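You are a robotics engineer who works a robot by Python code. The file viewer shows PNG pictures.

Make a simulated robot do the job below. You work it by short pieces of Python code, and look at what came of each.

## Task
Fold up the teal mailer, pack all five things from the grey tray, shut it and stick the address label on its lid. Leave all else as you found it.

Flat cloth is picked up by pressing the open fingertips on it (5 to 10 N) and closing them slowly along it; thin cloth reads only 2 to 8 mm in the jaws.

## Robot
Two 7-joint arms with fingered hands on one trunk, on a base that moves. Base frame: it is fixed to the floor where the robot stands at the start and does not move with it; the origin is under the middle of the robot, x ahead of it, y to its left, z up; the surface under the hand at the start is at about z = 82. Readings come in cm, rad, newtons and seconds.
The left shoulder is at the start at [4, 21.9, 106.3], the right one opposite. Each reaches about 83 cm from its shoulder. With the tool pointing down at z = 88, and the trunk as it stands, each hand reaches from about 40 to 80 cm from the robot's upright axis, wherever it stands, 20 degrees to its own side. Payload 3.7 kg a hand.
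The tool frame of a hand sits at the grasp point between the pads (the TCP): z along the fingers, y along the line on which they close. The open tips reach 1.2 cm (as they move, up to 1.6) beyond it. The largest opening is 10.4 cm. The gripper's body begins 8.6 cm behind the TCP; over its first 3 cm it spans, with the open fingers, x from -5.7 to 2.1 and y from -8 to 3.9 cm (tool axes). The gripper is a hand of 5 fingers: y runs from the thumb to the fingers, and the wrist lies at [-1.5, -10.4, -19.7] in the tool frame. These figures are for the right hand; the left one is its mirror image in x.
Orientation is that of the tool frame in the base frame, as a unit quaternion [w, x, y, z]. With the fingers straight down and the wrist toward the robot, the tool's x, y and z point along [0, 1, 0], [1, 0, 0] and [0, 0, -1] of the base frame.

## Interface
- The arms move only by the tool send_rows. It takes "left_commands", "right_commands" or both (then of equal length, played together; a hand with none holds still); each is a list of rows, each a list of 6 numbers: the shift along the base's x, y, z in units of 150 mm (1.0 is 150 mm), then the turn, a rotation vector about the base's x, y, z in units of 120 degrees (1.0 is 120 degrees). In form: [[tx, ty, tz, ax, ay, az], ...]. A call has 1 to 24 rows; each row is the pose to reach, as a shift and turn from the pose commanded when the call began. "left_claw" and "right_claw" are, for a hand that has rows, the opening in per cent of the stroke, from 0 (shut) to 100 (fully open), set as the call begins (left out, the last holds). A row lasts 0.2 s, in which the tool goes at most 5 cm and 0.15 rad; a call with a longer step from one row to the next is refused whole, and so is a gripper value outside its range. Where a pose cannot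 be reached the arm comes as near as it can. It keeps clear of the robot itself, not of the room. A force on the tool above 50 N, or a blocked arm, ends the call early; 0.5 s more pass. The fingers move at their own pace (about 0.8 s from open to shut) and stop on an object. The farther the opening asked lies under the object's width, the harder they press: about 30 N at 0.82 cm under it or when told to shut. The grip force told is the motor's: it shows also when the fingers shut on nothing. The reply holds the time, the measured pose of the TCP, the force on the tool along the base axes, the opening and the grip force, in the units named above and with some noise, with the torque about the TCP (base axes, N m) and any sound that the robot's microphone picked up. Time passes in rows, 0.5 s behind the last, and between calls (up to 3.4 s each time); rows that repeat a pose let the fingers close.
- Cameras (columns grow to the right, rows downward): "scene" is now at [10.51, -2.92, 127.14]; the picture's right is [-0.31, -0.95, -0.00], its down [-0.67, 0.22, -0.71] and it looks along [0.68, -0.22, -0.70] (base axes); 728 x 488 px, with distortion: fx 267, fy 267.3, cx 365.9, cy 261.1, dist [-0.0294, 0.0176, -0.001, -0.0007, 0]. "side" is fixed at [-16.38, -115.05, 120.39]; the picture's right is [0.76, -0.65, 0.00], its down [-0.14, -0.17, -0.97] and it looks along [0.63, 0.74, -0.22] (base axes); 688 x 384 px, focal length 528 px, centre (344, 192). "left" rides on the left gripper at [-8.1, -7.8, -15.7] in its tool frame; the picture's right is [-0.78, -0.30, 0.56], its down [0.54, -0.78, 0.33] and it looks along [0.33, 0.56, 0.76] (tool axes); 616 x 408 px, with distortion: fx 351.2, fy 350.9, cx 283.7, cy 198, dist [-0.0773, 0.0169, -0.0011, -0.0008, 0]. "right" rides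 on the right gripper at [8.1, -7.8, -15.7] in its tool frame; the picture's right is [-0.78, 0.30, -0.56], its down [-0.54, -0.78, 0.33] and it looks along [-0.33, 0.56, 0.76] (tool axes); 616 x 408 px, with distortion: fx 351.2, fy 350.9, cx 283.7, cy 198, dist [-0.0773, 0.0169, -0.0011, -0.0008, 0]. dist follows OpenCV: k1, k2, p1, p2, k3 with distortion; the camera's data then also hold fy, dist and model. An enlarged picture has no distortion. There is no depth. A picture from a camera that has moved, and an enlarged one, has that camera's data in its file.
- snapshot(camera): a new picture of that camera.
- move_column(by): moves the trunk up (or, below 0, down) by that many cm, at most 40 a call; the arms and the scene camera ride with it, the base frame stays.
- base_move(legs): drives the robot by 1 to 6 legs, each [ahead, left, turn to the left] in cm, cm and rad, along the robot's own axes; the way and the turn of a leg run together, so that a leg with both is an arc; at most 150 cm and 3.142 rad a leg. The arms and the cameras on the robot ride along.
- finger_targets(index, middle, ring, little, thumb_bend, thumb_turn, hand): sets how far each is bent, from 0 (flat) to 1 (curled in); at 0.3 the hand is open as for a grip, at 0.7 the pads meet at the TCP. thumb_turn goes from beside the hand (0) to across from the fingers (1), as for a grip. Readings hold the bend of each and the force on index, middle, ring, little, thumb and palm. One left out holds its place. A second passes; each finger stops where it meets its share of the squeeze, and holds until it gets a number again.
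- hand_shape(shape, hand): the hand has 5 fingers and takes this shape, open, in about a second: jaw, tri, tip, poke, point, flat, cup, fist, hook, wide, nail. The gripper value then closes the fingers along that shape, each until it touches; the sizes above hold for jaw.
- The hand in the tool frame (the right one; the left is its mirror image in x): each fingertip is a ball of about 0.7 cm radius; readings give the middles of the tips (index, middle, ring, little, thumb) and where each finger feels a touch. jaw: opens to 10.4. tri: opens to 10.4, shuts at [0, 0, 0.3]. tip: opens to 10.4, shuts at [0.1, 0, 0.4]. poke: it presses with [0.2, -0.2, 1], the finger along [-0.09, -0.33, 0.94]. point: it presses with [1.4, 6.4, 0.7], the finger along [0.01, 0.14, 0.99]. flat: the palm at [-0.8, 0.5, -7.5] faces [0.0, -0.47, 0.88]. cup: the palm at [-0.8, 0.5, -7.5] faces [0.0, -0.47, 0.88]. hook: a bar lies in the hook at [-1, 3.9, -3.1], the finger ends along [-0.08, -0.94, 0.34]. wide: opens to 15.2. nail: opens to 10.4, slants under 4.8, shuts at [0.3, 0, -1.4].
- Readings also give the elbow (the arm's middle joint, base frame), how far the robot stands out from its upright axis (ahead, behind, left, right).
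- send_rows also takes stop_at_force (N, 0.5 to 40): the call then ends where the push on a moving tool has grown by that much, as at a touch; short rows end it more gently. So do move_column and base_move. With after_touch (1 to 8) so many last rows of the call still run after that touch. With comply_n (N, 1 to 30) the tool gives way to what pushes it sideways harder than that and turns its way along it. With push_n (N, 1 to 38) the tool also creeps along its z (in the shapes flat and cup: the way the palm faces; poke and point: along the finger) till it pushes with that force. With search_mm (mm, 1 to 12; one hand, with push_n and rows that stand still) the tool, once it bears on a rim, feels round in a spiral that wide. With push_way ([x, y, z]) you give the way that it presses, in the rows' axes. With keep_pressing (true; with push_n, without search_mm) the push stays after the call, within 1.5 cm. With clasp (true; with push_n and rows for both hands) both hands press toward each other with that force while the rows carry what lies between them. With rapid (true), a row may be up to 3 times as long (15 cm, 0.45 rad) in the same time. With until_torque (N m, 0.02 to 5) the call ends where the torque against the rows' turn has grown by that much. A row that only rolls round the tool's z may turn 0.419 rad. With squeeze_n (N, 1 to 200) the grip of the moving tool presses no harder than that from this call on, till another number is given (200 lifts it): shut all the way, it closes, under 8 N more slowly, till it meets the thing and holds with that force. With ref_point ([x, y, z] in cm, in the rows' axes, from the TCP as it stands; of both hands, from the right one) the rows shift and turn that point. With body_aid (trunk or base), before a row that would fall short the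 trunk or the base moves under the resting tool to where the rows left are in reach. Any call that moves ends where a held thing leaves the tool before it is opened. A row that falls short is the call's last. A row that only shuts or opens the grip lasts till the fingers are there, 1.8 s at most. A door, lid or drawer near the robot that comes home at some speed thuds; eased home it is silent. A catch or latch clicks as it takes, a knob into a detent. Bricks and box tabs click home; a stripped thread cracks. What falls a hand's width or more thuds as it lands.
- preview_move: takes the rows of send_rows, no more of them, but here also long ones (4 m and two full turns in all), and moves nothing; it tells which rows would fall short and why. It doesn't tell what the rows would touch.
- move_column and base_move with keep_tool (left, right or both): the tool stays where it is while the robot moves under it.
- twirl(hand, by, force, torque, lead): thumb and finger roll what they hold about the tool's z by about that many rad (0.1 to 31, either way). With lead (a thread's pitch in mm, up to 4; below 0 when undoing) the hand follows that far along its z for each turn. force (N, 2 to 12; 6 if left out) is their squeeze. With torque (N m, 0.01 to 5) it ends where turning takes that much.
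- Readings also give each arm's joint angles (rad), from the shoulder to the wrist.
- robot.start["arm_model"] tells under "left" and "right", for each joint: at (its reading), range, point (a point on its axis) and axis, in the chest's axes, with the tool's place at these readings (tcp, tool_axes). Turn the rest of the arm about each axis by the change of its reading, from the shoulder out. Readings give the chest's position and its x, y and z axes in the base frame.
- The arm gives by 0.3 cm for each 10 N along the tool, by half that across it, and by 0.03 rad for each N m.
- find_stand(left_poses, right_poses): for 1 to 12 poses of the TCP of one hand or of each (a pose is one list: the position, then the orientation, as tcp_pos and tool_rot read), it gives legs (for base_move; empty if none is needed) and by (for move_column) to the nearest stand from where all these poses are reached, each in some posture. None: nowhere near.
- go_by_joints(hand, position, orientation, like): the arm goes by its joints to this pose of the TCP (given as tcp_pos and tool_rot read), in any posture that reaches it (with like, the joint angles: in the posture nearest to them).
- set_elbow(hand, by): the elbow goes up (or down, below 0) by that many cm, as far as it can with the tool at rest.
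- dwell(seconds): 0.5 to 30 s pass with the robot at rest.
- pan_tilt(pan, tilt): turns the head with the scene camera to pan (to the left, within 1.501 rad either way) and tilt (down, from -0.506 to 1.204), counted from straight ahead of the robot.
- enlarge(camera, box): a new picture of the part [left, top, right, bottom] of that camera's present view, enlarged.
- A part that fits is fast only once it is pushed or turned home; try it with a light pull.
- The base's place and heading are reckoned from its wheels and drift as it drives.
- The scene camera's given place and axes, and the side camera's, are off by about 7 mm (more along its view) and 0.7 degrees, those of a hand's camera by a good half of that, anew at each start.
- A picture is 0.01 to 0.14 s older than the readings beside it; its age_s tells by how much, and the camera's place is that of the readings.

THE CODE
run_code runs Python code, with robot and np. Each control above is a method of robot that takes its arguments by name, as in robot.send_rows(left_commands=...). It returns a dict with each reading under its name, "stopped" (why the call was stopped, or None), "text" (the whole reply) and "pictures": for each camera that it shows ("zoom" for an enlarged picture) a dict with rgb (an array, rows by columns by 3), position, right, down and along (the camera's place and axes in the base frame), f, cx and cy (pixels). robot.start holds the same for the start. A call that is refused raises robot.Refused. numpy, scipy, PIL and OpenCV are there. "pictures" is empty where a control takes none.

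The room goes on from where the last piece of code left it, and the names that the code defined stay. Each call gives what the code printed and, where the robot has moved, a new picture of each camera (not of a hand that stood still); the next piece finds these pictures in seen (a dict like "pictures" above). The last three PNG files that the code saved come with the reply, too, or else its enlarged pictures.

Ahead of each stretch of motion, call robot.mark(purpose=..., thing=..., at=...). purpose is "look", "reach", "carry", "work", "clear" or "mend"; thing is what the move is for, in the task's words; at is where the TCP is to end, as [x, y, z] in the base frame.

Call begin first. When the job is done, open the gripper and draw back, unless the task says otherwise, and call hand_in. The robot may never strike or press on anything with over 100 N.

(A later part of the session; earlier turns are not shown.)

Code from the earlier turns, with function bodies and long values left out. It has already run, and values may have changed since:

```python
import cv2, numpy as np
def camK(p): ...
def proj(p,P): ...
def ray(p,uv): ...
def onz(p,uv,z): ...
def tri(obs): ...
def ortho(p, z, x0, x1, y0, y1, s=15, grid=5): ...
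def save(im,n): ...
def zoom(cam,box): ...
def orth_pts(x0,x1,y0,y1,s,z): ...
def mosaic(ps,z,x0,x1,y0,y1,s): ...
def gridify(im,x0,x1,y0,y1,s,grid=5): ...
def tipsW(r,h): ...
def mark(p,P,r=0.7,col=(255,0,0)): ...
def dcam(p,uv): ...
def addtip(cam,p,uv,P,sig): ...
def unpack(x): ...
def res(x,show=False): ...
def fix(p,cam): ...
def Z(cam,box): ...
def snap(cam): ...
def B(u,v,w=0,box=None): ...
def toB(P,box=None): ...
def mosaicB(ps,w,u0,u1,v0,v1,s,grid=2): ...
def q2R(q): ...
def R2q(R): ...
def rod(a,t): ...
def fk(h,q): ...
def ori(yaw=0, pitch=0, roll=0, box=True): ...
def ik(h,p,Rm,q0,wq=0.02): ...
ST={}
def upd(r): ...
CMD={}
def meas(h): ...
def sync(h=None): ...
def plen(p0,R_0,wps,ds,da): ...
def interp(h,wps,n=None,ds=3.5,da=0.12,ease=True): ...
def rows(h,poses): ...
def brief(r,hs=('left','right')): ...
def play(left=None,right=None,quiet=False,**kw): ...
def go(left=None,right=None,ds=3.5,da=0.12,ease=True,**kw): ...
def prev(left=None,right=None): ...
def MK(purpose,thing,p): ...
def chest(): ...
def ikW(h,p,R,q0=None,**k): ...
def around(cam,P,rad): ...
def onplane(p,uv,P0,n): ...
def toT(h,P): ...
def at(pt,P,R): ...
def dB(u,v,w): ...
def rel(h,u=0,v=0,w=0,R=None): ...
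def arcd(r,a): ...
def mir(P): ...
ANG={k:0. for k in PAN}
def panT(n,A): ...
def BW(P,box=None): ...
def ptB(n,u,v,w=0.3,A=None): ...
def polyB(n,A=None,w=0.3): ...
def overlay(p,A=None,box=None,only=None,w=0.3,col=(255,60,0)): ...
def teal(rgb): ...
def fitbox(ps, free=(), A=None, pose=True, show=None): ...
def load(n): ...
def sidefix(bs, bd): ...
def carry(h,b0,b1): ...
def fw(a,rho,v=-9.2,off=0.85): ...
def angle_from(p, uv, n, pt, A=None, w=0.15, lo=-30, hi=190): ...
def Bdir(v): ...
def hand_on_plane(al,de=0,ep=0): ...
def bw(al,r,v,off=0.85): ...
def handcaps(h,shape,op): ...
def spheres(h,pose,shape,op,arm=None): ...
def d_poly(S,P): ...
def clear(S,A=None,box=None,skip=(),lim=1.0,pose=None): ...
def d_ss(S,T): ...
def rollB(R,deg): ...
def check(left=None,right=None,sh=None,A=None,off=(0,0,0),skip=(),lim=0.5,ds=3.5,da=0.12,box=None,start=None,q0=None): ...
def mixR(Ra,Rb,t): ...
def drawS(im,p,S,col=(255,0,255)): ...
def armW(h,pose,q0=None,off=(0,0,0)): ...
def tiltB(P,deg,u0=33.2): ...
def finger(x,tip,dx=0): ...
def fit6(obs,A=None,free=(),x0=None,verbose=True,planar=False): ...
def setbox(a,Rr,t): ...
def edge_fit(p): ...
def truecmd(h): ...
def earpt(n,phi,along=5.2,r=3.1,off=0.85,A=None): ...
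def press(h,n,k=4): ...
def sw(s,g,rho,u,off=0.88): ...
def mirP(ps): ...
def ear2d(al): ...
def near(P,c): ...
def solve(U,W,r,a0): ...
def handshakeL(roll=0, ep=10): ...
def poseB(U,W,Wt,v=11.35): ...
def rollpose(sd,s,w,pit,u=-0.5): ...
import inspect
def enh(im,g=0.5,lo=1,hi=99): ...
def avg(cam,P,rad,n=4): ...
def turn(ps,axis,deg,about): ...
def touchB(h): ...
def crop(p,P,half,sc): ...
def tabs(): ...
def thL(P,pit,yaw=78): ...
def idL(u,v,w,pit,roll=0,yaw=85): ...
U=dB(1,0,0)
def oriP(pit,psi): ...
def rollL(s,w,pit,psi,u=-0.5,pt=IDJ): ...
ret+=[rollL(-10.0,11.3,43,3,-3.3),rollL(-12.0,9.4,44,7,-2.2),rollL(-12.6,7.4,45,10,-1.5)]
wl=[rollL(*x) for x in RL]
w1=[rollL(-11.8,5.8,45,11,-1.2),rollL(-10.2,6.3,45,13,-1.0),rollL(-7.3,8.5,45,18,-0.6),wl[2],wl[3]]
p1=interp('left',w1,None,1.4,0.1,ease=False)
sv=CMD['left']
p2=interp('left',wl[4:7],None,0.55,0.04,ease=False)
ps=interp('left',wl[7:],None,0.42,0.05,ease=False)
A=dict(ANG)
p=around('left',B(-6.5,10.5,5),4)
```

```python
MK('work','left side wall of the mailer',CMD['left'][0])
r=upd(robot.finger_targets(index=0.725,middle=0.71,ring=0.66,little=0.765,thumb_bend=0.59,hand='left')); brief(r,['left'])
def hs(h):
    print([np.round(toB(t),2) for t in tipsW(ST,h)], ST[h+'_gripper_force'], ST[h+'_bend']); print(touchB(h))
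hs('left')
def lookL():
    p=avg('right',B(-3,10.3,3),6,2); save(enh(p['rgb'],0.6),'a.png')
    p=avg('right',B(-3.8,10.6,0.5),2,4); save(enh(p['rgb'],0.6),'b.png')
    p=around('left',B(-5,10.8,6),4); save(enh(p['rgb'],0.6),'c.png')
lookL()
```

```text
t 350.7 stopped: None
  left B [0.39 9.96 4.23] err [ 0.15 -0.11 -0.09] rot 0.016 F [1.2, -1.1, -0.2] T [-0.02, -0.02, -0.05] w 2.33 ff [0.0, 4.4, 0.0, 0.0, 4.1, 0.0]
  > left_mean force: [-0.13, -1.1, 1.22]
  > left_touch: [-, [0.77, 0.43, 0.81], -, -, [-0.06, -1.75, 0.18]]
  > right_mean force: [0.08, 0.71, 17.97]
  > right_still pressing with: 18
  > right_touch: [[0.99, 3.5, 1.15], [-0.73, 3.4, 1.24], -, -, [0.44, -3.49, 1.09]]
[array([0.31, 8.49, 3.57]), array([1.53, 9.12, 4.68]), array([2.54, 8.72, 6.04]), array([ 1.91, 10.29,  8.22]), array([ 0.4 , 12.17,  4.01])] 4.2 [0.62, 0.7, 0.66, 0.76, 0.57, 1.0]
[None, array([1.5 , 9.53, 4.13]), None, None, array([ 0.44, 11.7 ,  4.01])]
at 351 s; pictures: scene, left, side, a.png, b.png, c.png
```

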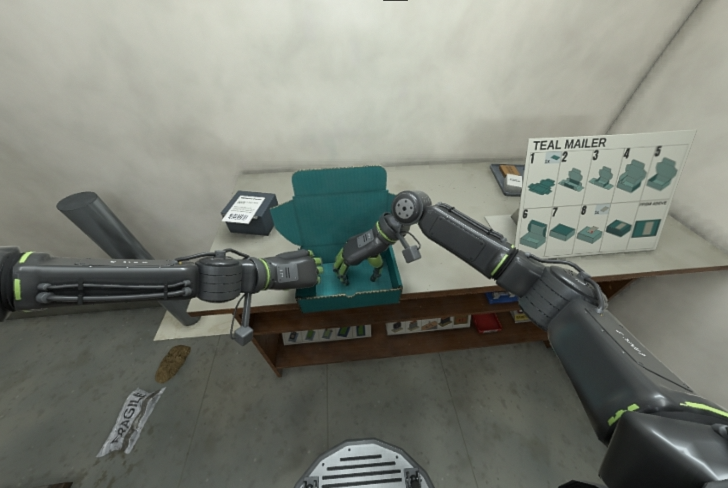

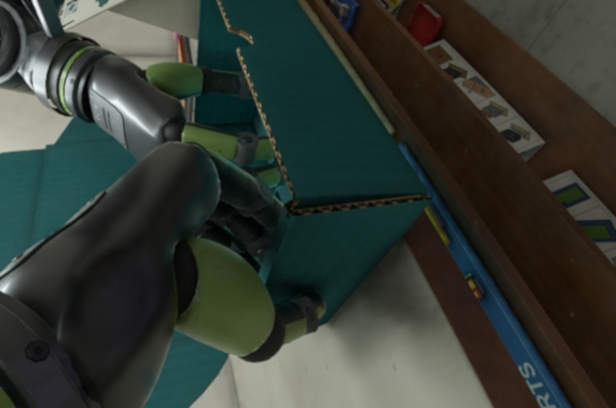

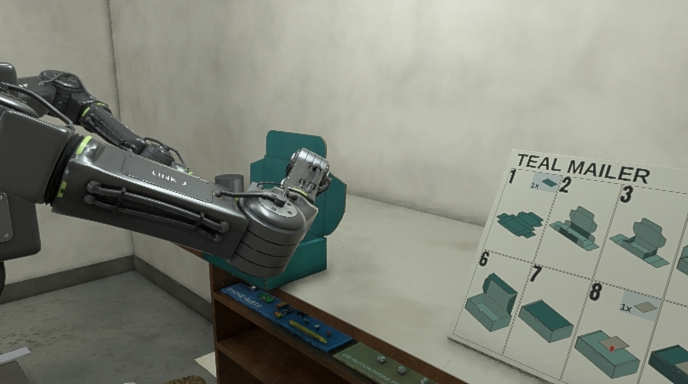

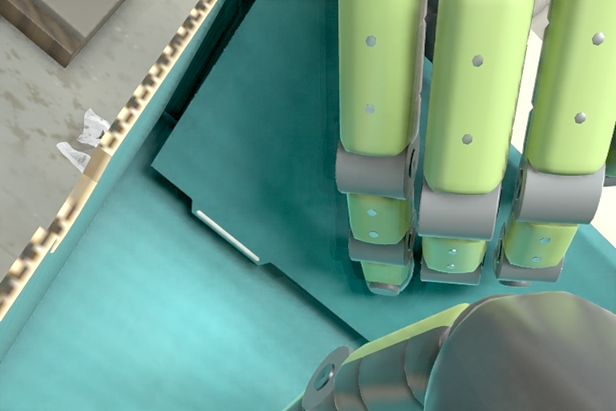

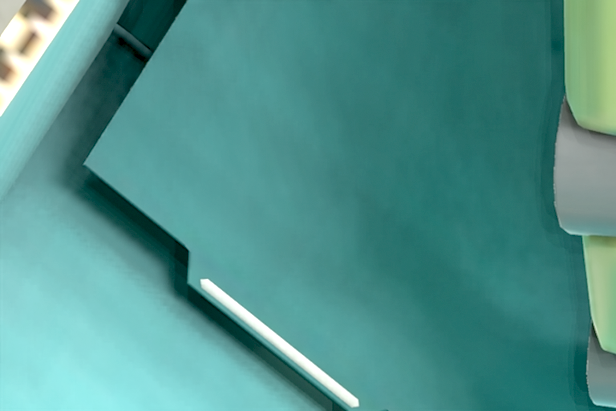

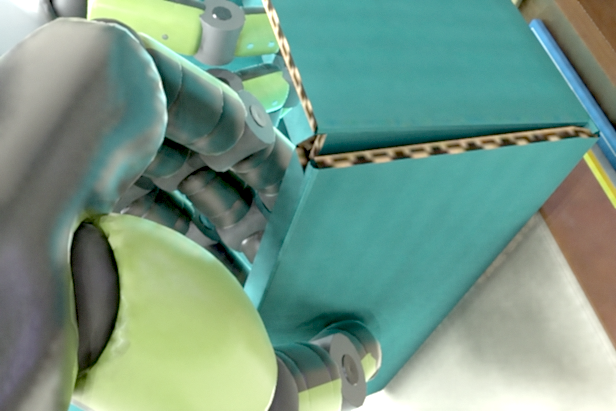

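```python
MK('work','left side wall of the mailer',CMD['left'][0])
r=upd(robot.finger_targets(index=0.76,middle=0.75,little=0.79,hand='left')); brief(r,['left'])
hs('left'); print(ST['left_fingertips']); lookL()
```

```text
t 351.8 stopped: None
  left B [0.25 9.67 4.27] err [ 0.01 -0.39 -0.05] rot 0.017 F [0.5, -7.0, 0.0] T [-0.02, -0.03, 0.01] w 1.44 ff [6.4, 3.9, 0.1, 0.1, 3.5, 0.1]
  > left_mean force: [0.83, -5.08, 0.19]
  > left_touch: [[-0.66, -0.37, 0.04], [0.68, -0.61, 0.31], -, -, [0.0, -2.22, 0.57]]
  > right_mean force: [-0.17, 1.52, 17.85]
  > right_still pressing with: 18
  > right_touch: [[1.0, 3.62, 1.24], [-0.62, 3.38, 1.29], -, -, [0.39, -3.37, 1.1]]
[array([-0.15,  9.64,  3.96]), array([0.81, 9.86, 5.18]), array([2.4 , 8.44, 6.08]), array([ 1.26, 10.47,  8.53]), array([ 0.5 , 12.48,  3.91])] 6.9 [0.73, 0.74, 0.66, 0.79, 0.58, 1.0]
[array([-0.23, 10.02,  3.8 ]), array([ 0.96, 10.29,  4.46]), None, None, array([ 0.6 , 11.88,  3.77])]
[[-0.5, 0.02, -0.02], [1.02, -0.16, -0.33], [2.78, 1.3, 0.04], [3.55, -0.67, -2.6], [0.03, -2.82, 0.39]]
at 352 s; pictures: scene, left, side, a.png, b.png, c.png
```

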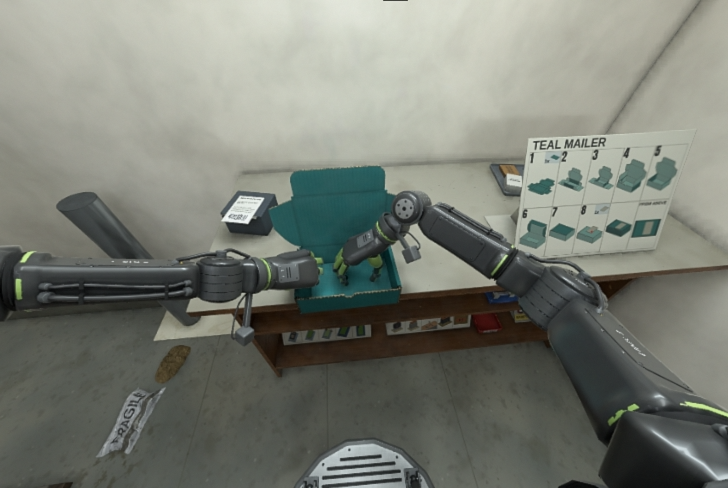

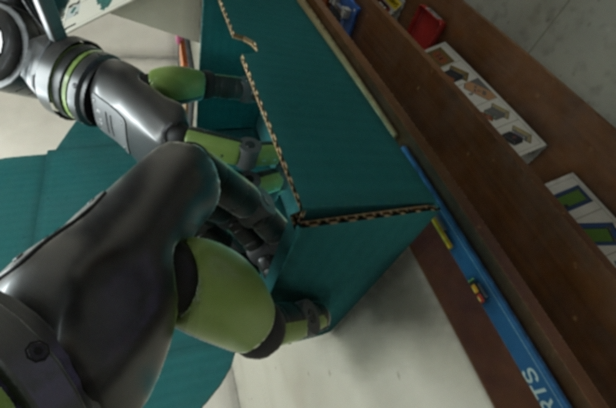

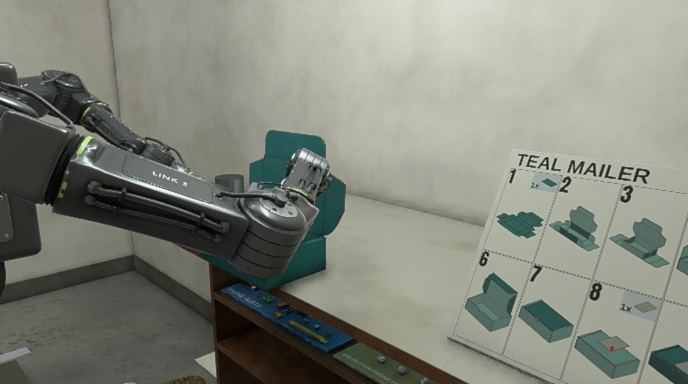

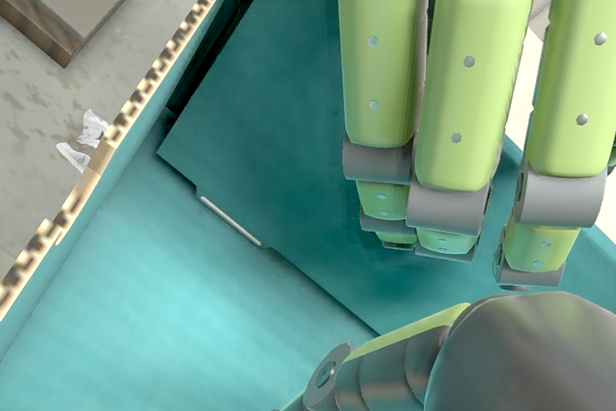

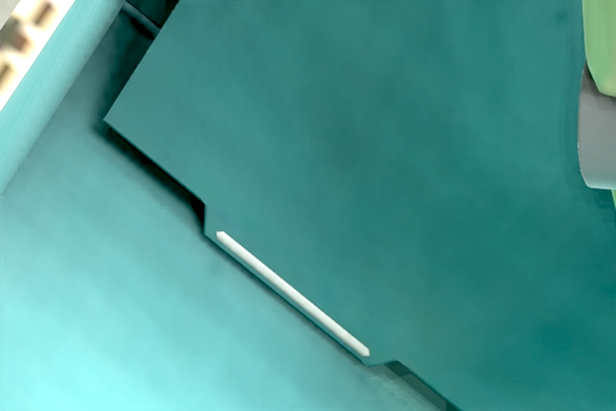

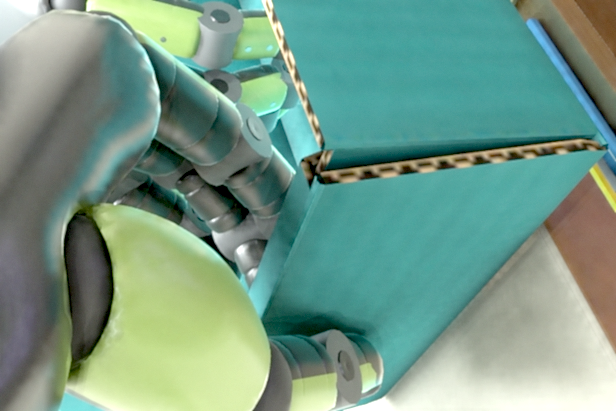

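```python
ps=[rel('left',0,0.05*k,-0.22*k) for k in (1,2,3)]
MK('work','left side wall of the mailer',ps[-1][0])
r=play(left=ps); hs('left')
r=upd(robot.finger_targets(index=0.78,middle=0.76,thumb_bend=0.68,hand='left')); brief(r,['left'])
hs('left'); print(ST['left_fingertips']); lookL()
```

```text
t 352.9 stopped: None
  left B [0.34 9.48 4.23] err [ 0.11 -0.74  0.57] rot 0.023 F [1.9, -8.5, 8.9] T [0.07, -0.02, -0.04] w 1.36 ff [10.2, 9.3, 0.1, 0.0, 9.1, 0.1]
  > left_touch: [[-0.61, -0.45, 0.11], [0.6, -0.64, 0.25], -, -, [0.02, -2.3, 0.44]]
  > right_still pressing with: 18
  > right_touch: [[0.97, 3.8, 1.22], -, -, -, [0.41, -3.41, 1.13]]
  > left joints allow a turn about the tool's z of: [0.349, -3.316]
[array([-0.05,  9.45,  3.92]), array([0.83, 9.68, 5.15]), array([2.47, 8.24, 6.07]), array([ 1.31, 10.28,  8.5 ]), array([ 0.61, 12.29,  3.87])] 13.8 [0.73, 0.74, 0.66, 0.79, 0.58, 1.0]
[array([-0.05,  9.91,  3.73]), array([ 0.96, 10.12,  4.42]), None, None, array([ 0.64, 11.77,  3.84])]
t 353.8 stopped: None
  left B [0.36 9.85 4.3 ] err [ 0.13 -0.37  0.64] rot 0.023 F [2.3, -4.7, 9.8] T [0.16, 0.04, 0.06] w 1.41 ff [6.3, 11.5, 0.0, 0.0, 12.1, 0.1]
  > left_mean force: [0.74, -4.71, 9.97]
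  > left_touch: [[-0.74, -0.14, 0.06], [0.61, -0.4, 0.06], -, -, [-0.04, -2.0, 0.58]]
  > right_mean force: [0.47, 1.81, 17.26]
  > right_still pressing with: 18
  > right_touch: [[1.0, 3.68, 1.19], -, -, -, [0.38, -3.46, 1.12]]
[array([-0.09,  9.56,  3.86]), array([0.85, 9.73, 5.33]), array([2.5 , 8.61, 6.13]), array([ 1.32, 10.64,  8.57]), array([ 0.72, 12.38,  3.91])] 15.1 [0.72, 0.74, 0.66, 0.79, 0.7, 1.0]
[array([-0.16,  9.97,  3.76]), array([ 0.86, 10.26,  4.65]), None, None, array([ 0.7 , 11.84,  3.78])]
[[-0.64, 0.27, 0.04], [1.04, 0.15, -0.45], [2.78, 1.3, 0.04], [3.55, -0.67, -2.6], [0.07, -2.54, 0.49]]
at 354 s; pictures: scene, side, a.png, b.png, c.png
```

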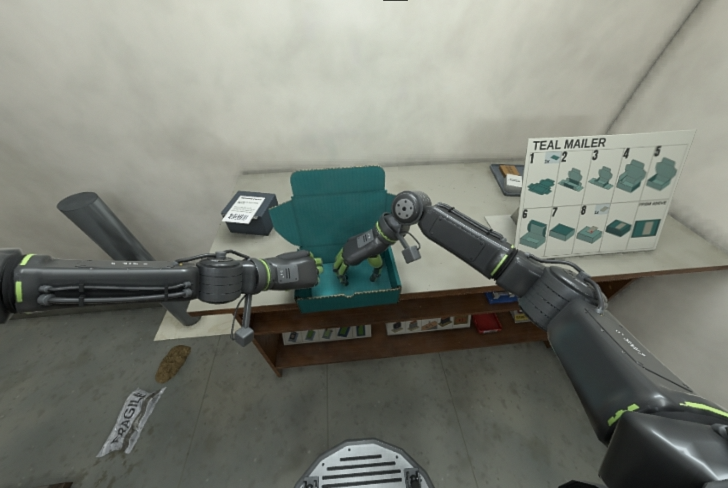

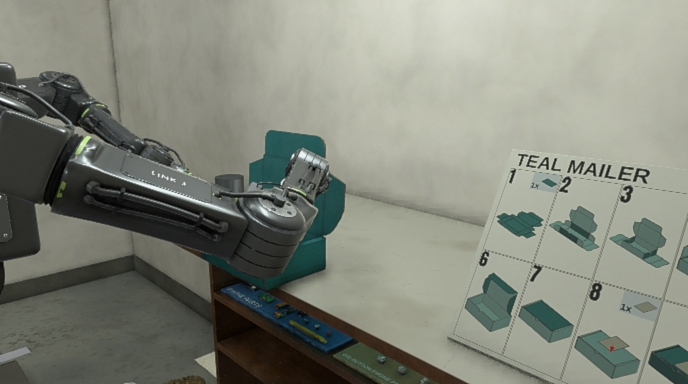

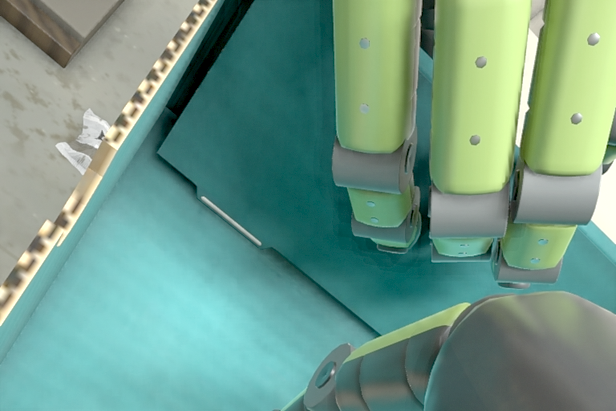

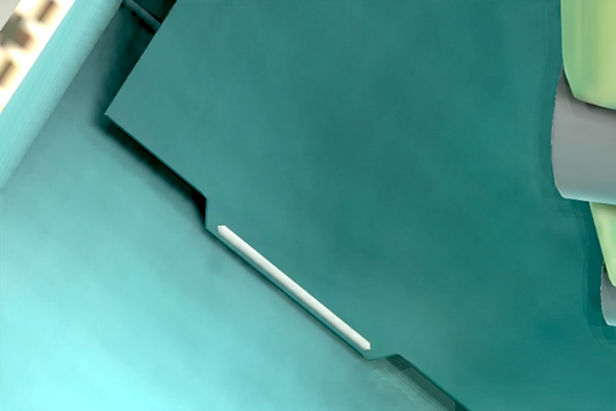

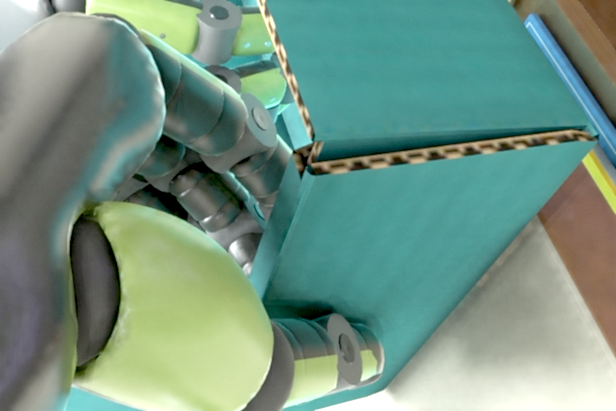

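```python
c=B(0.3,11.0,3.6)
ps=[turn(CMD['left'],U,-2.0*k,c) for k in range(1,7)]
ps=[(p+dB(0,-0.04*(k+1),min(0.8,0.27*(k+1))),R) for k,(p,R) in enumerate(ps)]
MK('work','left side wall of the mailer',ps[-1][0])
r=play(left=ps); hs('left'); print(ST['left_fingertips']); lookL()
```

```text
t 355.4 stopped: None
  left B [0.24 9.92 4.55] err [ 0.01 -0.08 -0.07] rot 0.011 F [-0.1, -2.2, 0.6] T [0.23, 0.06, 0.04] w 1.49 ff [2.4, 11.2, 0.0, 0.1, 12.7, 0.0]
  > left_touch: [[-0.82, -0.28, -0.11], [1.2, -0.38, -0.09], -, -, [-0.04, -2.09, 0.61]]
  > right_still pressing with: 18
  > right_touch: [[0.93, 3.71, 1.2], [-0.77, 3.41, 1.21], -, -, [0.47, -3.48, 1.08]]
  > left joints allow a turn about the tool's z of: [0.524, -2.793]
[array([-0.51,  9.63,  4.15]), array([ 0.82, 10.02,  5.62]), array([2.39, 9.07, 6.57]), array([ 1.25, 11.55,  8.57]), array([ 0.58, 12.43,  3.71])] 12.8 [0.73, 0.74, 0.66, 0.79, 0.7, 1.0]
[array([-0.45, 10.09,  4.05]), array([ 1.1 , 10.49,  5.29]), None, None, array([ 0.6 , 11.85,  3.6 ])]
[[-0.87, 0.19, -0.15], [1.13, 0.15, -0.44], [2.78, 1.3, 0.04], [3.55, -0.67, -2.6], [0.11, -2.63, 0.42]]
at 355 s; pictures: scene, left, side, a.png, b.png, c.png
```

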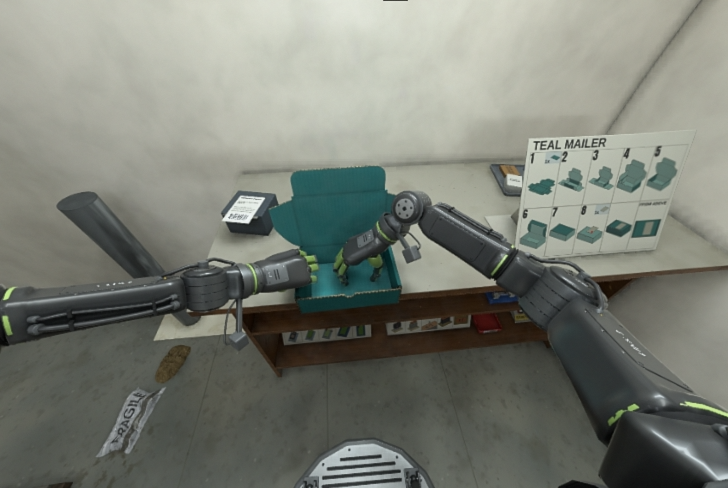

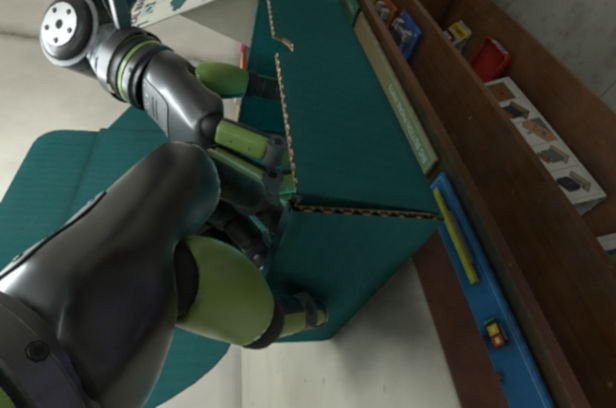

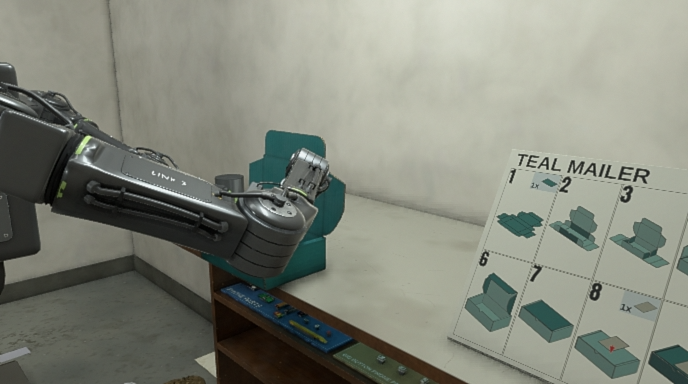

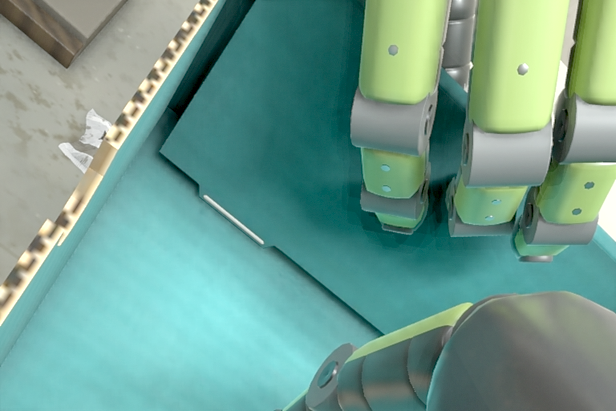

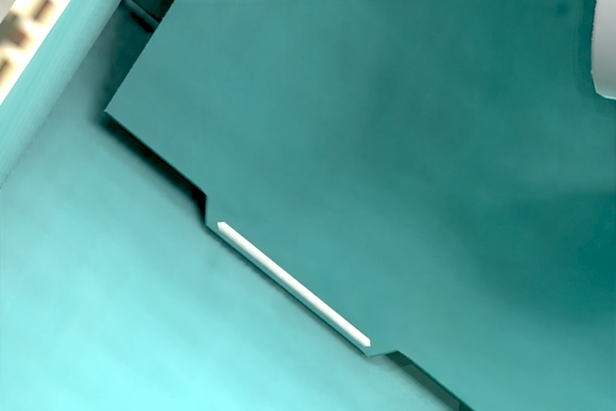

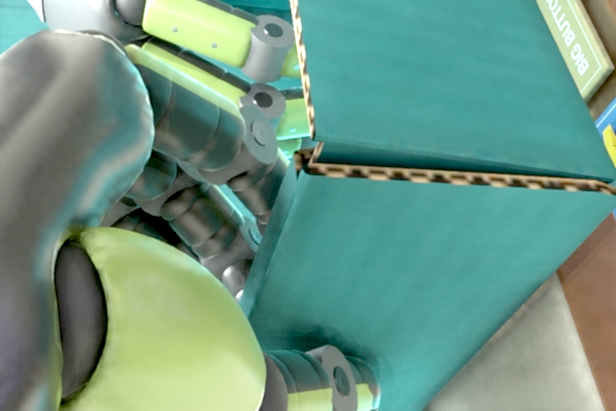

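```python
tgt=mirP((B(0.3,-11.0,3.1),oriP(-9,38)))
ps=interp('left',[tgt],None,0.6,0.075); print(len(ps))
prev(left=ps)
q=check(left=[tgt],sh={'right':('jaw',55),'left':('jaw',22)},skip=('oL','sL','iL','efL','ebL'),lim=1.5,ds=1.0)
print(q, ST['left_joint angles'])
```

```text
7
every row is in reach
left fingertips at the last pose, as now bent (base frame): [[36.6, -17.0, 84.5], [37.9, -17.1, 85.9], [39.5, -18.3, 86.5], [38.4, -16.7, 89.2], [37.5, -14.2, 85.0]]
rows 5 margins {'left': 0.36, 'right': 0.75} {('left', 'card'): (49.2, 4), ('left', 'table'): (1.5, 4), 'LR': (2.9, 4), ('left', 'base'): (1.2, (-1.0, 2.0, 0.0), 4), ('left', 'front'): (1.3, (-1.0, 2.0, -8.0), 4)}
{'left': array([ 1.72,  0.75, -2.16,  1.97,  0.74, -0.48, -0.03]), 'right': array([ 1.08,  0.4 , -1.12,  1.32,  1.56, -1.24, -0.88])} [1.464, 0.955, -1.941, 1.981, 0.258, -0.185, 0.346]
at 355 s; pictures: scene, side
```

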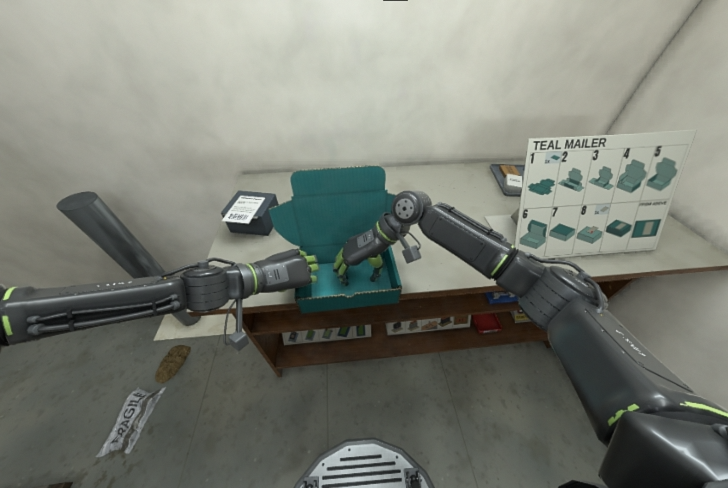

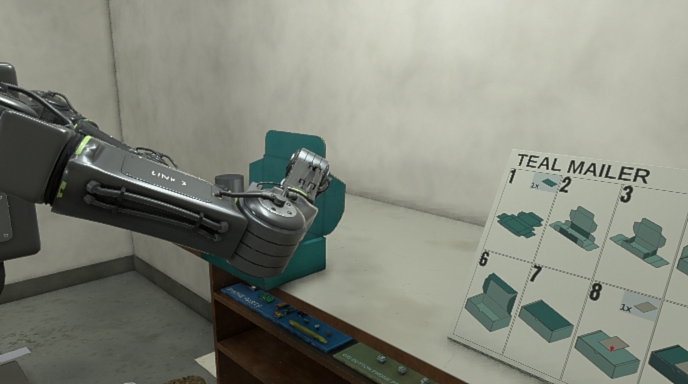

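```python
MK('mend','left side wall of the mailer',tgt[0])
r=upd(robot.finger_targets(index=0.62,middle=0.62,ring=0.6,little=0.835,thumb_bend=0.56,hand='left')); hs('left'); print(ST['left_fingertips'])
r=play(left=ps); hs('left')
lookL()
```

```text
[array([-0.52,  7.61,  3.95]), array([1.23, 8.48, 5.56]), array([2.46, 8.37, 6.76]), array([ 0.57, 12.2 ,  8.84]), array([ 0.53, 13.98,  3.62])] 0.9 [0.59, 0.64, 0.6, 0.83, 0.46, 1.0]
[array([-0.61,  8.02,  3.59]), None, None, None, None]
[[-1.37, 2.08, 0.38], [1.12, 1.64, 0.16], [2.79, 2.04, 0.09], [3.26, -1.2, -3.36], [0.24, -4.17, 0.17]]
t 358.6 stopped: None
  left B [ 0.45 10.66  3.39] err [ 0.15 -0.34  0.29] rot 0.021 F [0.3, -4.6, 5.0] T [-0.12, 0.01, 0.04] w 4.83 ff [6.3, 0.0, 0.1, 0.0, 0.0, 0.1]
  > left_touch: [[-1.39, 1.54, 0.39], -, -, -, -]
  > right_still pressing with: 18
  > right_touch: [[1.02, 3.65, 1.19], [-0.62, 3.39, 1.26], -, -, [0.44, -3.45, 1.09]]
  > left joints allow a turn about the tool's z of: [0.175, -3.142]
[array([-0.39,  8.87,  2.17]), array([1.44, 8.96, 3.73]), array([2.69, 8.42, 4.76]), array([ 0.88, 11.19,  8.18]), array([ 0.73, 14.79,  4.01])] 3.1 [0.61, 0.64, 0.6, 0.83, 0.46, 1.0]
[array([-0.38,  9.3 ,  2.01]), None, None, None, None]
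at 359 s; pictures: scene, left, side, a.png, b.png, c.png
```

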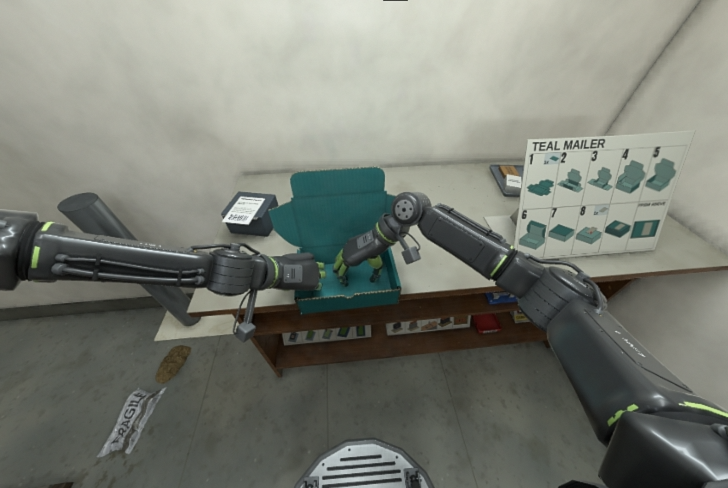

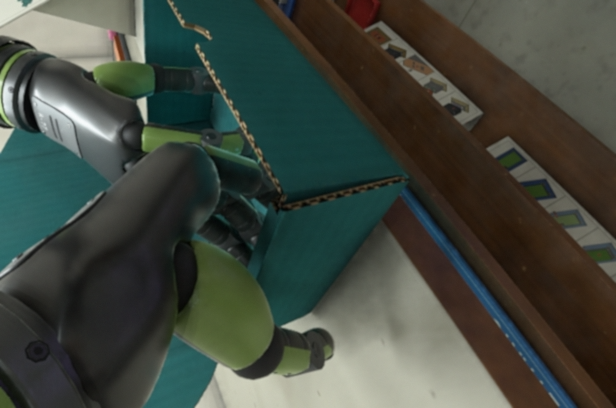

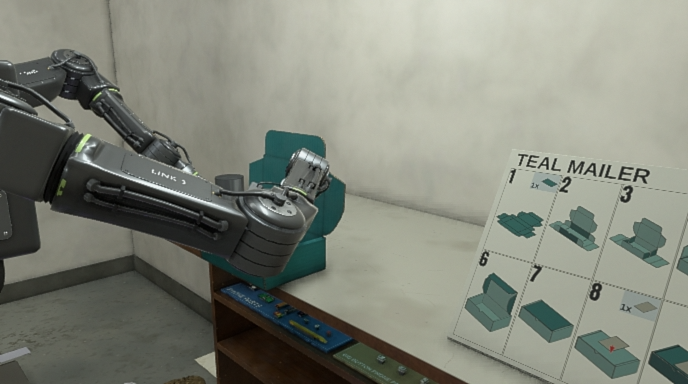

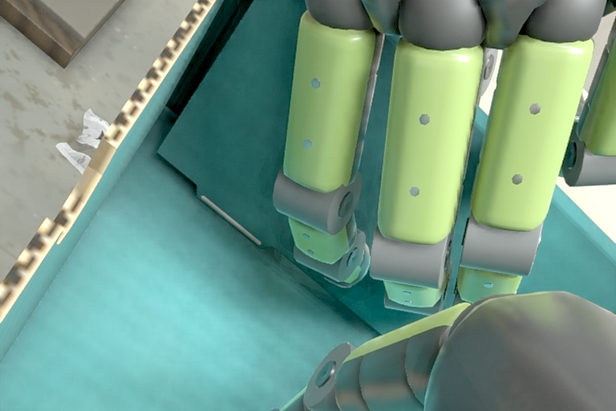

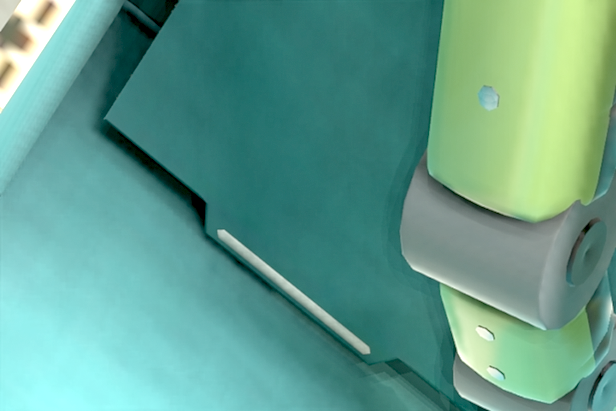

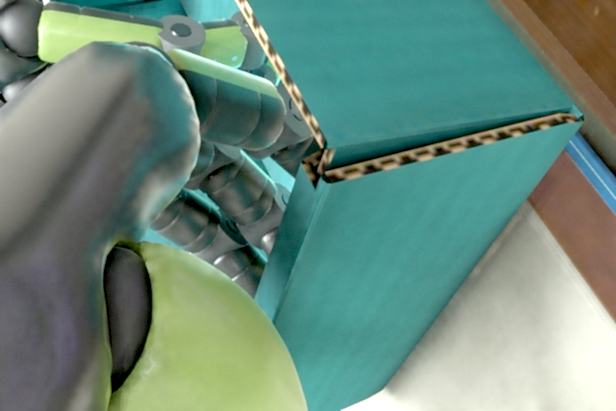

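```python
MK('work','left side wall of the mailer',CMD['left'][0])
r=upd(robot.finger_targets(index=0.8,middle=0.72,thumb_bend=0.8,hand='left')); brief(r,['left'])
hs('left'); print(ST['left_fingertips']); lookL()
```

```text
t 359.8 stopped: None
  left B [ 0.21 11.32  3.23] err [-0.09  0.32  0.13] rot 0.017 F [-1.1, 4.8, 5.3] T [0.03, 0.0, -0.07] w 0.55 ff [5.5, 8.8, 0.0, 0.0, 18.8, 0.0]
  > left_mean force: [-1.49, -1.59, 4.48]
  > left_touch: [[-0.75, 0.59, 0.37], [0.97, 0.48, 0.42], -, -, [-0.09, -0.38, 0.09]]
  > right_mean force: [0.61, 1.58, 17.29]
  > right_still pressing with: 18
  > right_touch: [[1.04, 3.56, 1.22], [-0.71, 3.36, 1.2], -, -, [0.43, -3.6, 1.11]]
[array([-0.24, 10.28,  2.5 ]), array([ 1.3 , 10.39,  3.51]), array([2.46, 9.07, 4.58]), array([ 0.64, 11.81,  8.02]), array([ 0.28, 12.19,  3.17])] 15.7 [0.69, 0.69, 0.6, 0.83, 0.67, 1.0]
[array([-0.14, 10.85,  2.39]), array([ 1.24, 10.81,  3.44]), None, None, array([ 0.19, 11.72,  3.16])]
[[-0.71, 1.13, 0.15], [1.1, 0.89, 0.35], [2.79, 2.04, 0.09], [3.26, -1.2, -3.36], [-0.06, -0.85, 0.19]]
at 360 s; pictures: scene, left, side, a.png, b.png, c.png
```

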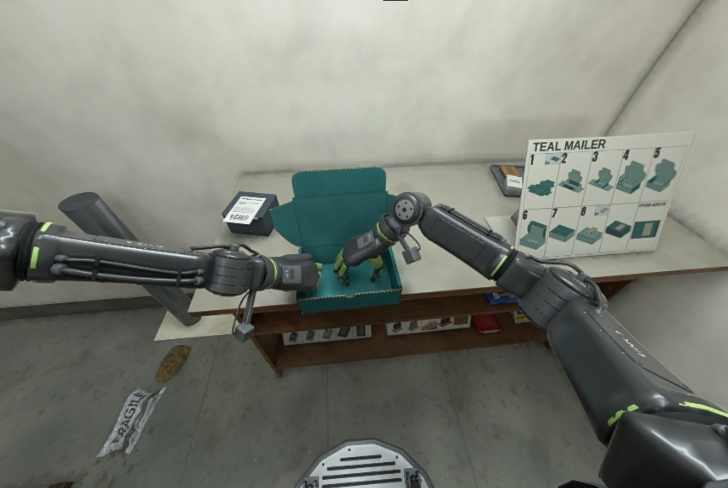

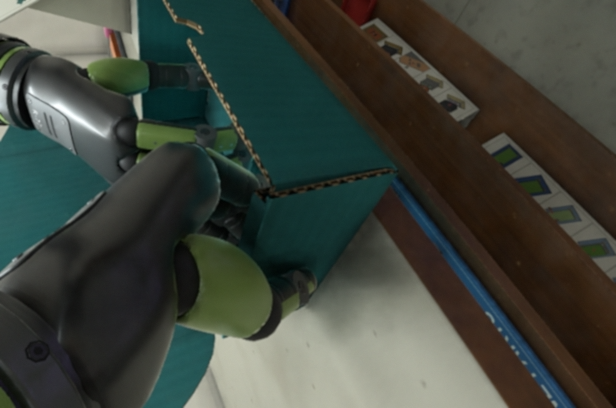

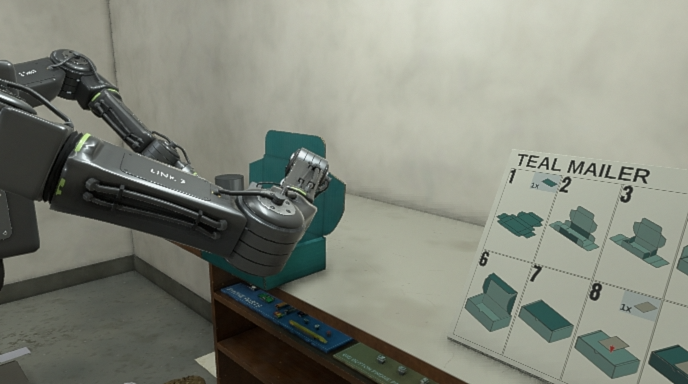

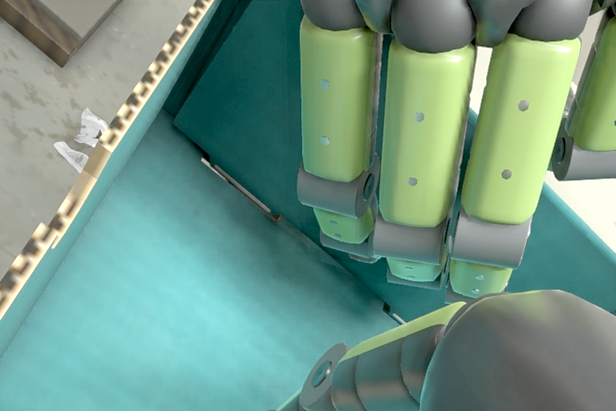

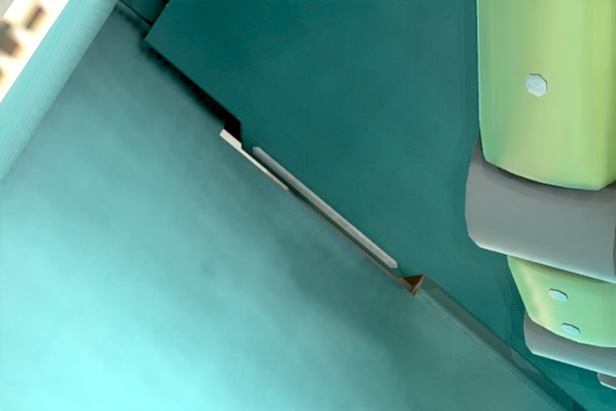

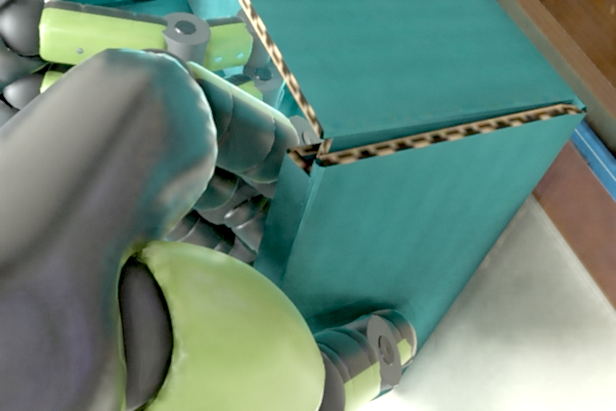

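```python
c=B(0.3,11.6,2.8)
ps=[turn(CMD['left'],U,1.2*k,c) for k in range(1,6)]
ps=[(p+dB(0,0.08*(k+1),-0.3*(k+1)),R) for k,(p,R) in enumerate(ps)]
MK('work','left side wall of the mailer',meas('left')[0]-[0,0,0.4])
r=play(left=ps); hs('left')
if 'click, click' not in r['text']:
    r=upd(robot.finger_targets(thumb_bend=0.68,hand='left')); brief(r,['left']); hs('left')
lookL()
```

```text
t 361.3 stopped: None
  left B [ 0.25 11.17  2.6 ] err [-0.05 -0.2   1.06] rot 0.032 F [-2.1, 3.2, 20.9] T [-0.08, -0.04, -0.03] w 0.65 ff [7.1, 10.2, 0.0, 1.3, 19.7, 0.0]
  > left_touch: [[-0.79, 0.56, 0.33], [0.85, 0.38, 0.51], -, [3.11, -0.84, -2.78], [0.11, -0.41, 0.1]]
  > right_still pressing with: 18
  > right_touch: [[1.0, 3.67, 1.22], -, -, -, [0.38, -3.56, 0.99]]
  > left joints allow a turn about the tool's z of: [0.349, -3.316]
  > heard: click, click
[array([-0.18, 10.4 ,  1.84]), array([ 1.23, 10.24,  2.94]), array([2.48, 8.8 , 3.76]), array([ 0.6 , 11.17,  7.65]), array([ 0.36, 12.22,  2.75])] 18.9 [0.7, 0.71, 0.6, 0.83, 0.66, 1.0]
[array([-0.15, 10.81,  1.73]), array([ 1.23, 10.77,  2.65]), None, array([ 0.87, 10.99,  6.8 ]), array([ 0.39, 11.57,  2.69])]
at 361 s; pictures: scene, left, side, a.png, b.png, c.png
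```

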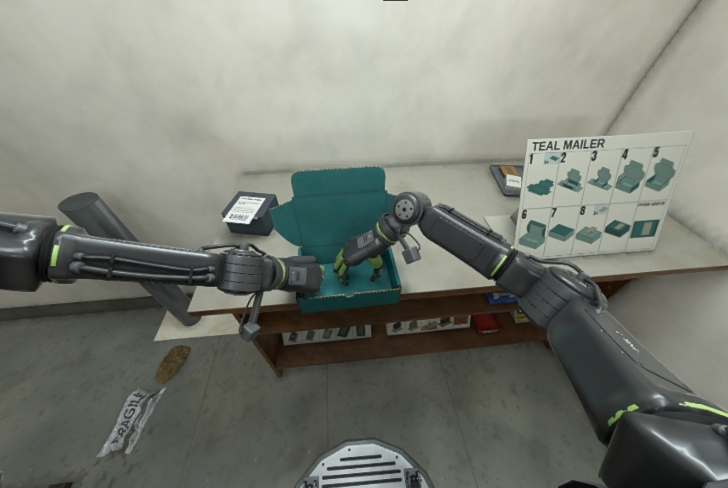

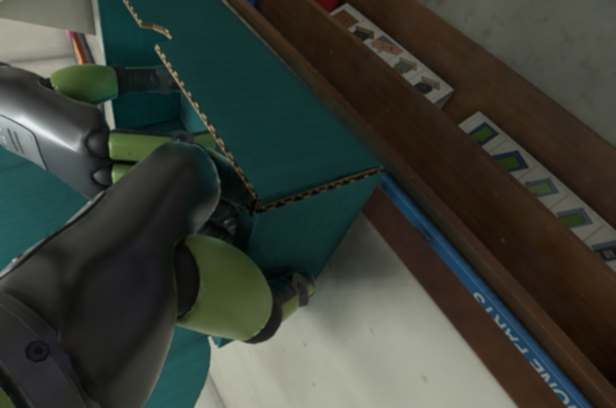

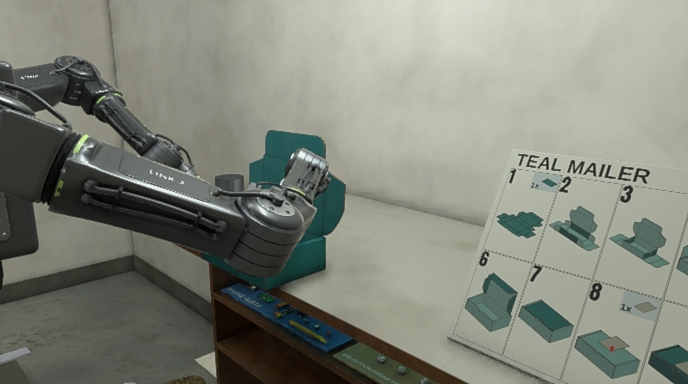

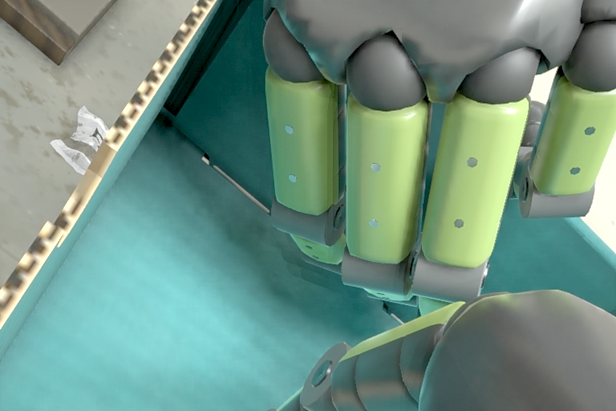

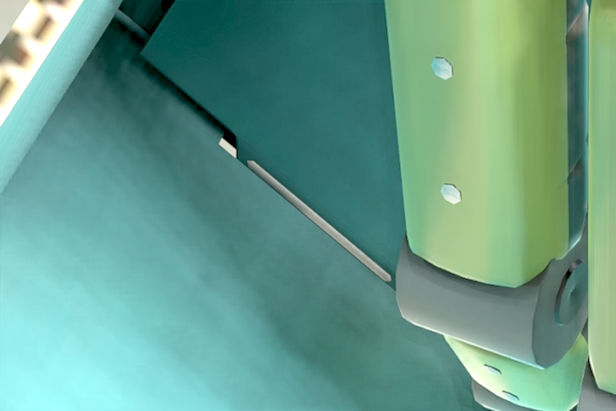

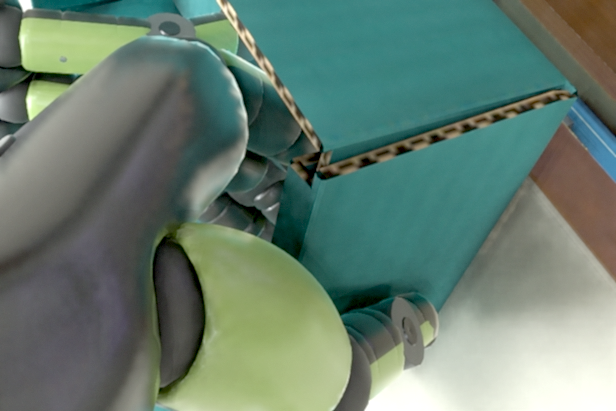

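```python
print(robot.start['text'][:2500])
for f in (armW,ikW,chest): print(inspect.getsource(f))
p=Z('scene',[470,110,710,270]); save(p['rgb'],'a.png'); PT=p
p=Z('scene',[480,150,560,204]); save(p['rgb'],'b.png'); PT2=p
p=Z('scene',[230,250,728,488]); save(p['rgb'],'c.png'); PF=p
```

```text
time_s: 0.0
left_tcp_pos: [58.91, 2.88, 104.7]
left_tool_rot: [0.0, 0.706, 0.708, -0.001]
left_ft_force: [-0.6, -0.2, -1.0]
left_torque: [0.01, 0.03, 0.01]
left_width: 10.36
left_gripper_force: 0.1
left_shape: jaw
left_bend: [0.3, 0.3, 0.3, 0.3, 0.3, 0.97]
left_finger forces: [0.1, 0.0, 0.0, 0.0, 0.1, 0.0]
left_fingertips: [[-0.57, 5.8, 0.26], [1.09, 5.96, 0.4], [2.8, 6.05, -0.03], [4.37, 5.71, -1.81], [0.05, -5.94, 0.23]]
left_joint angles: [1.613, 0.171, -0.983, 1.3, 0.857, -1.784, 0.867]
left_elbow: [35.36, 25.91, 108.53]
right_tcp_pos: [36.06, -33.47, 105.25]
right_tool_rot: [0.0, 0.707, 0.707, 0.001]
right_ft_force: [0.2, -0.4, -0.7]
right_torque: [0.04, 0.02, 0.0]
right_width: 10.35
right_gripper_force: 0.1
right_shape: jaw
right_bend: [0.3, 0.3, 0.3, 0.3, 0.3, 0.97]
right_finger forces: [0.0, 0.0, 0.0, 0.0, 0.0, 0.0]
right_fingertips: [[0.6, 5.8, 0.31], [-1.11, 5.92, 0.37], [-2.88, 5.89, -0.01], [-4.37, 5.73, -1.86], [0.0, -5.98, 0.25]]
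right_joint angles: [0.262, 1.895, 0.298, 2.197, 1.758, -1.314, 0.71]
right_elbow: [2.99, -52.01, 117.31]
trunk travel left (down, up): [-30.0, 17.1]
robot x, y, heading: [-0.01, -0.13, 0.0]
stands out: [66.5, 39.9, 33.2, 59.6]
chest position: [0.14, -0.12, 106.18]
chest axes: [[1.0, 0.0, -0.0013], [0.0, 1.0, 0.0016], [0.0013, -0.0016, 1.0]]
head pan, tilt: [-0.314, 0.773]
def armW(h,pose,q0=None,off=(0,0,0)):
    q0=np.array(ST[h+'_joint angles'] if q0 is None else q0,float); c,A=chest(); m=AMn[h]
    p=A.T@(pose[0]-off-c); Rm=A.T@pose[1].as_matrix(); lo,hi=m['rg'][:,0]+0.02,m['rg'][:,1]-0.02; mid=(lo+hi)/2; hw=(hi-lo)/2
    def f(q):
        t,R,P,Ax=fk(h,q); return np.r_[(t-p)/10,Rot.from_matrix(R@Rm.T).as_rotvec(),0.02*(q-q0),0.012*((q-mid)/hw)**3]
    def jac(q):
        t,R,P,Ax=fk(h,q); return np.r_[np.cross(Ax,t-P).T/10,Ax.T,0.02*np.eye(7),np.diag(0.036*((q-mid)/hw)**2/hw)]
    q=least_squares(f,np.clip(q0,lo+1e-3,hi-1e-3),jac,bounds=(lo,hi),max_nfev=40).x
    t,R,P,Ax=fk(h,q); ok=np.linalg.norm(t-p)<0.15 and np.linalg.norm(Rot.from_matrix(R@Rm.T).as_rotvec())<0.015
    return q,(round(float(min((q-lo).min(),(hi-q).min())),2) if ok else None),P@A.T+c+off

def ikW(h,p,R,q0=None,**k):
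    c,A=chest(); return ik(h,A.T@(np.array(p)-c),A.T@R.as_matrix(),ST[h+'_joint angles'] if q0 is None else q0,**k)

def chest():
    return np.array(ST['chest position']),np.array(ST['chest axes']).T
at 361 s; pictures: a.png, b.png, c.png
```

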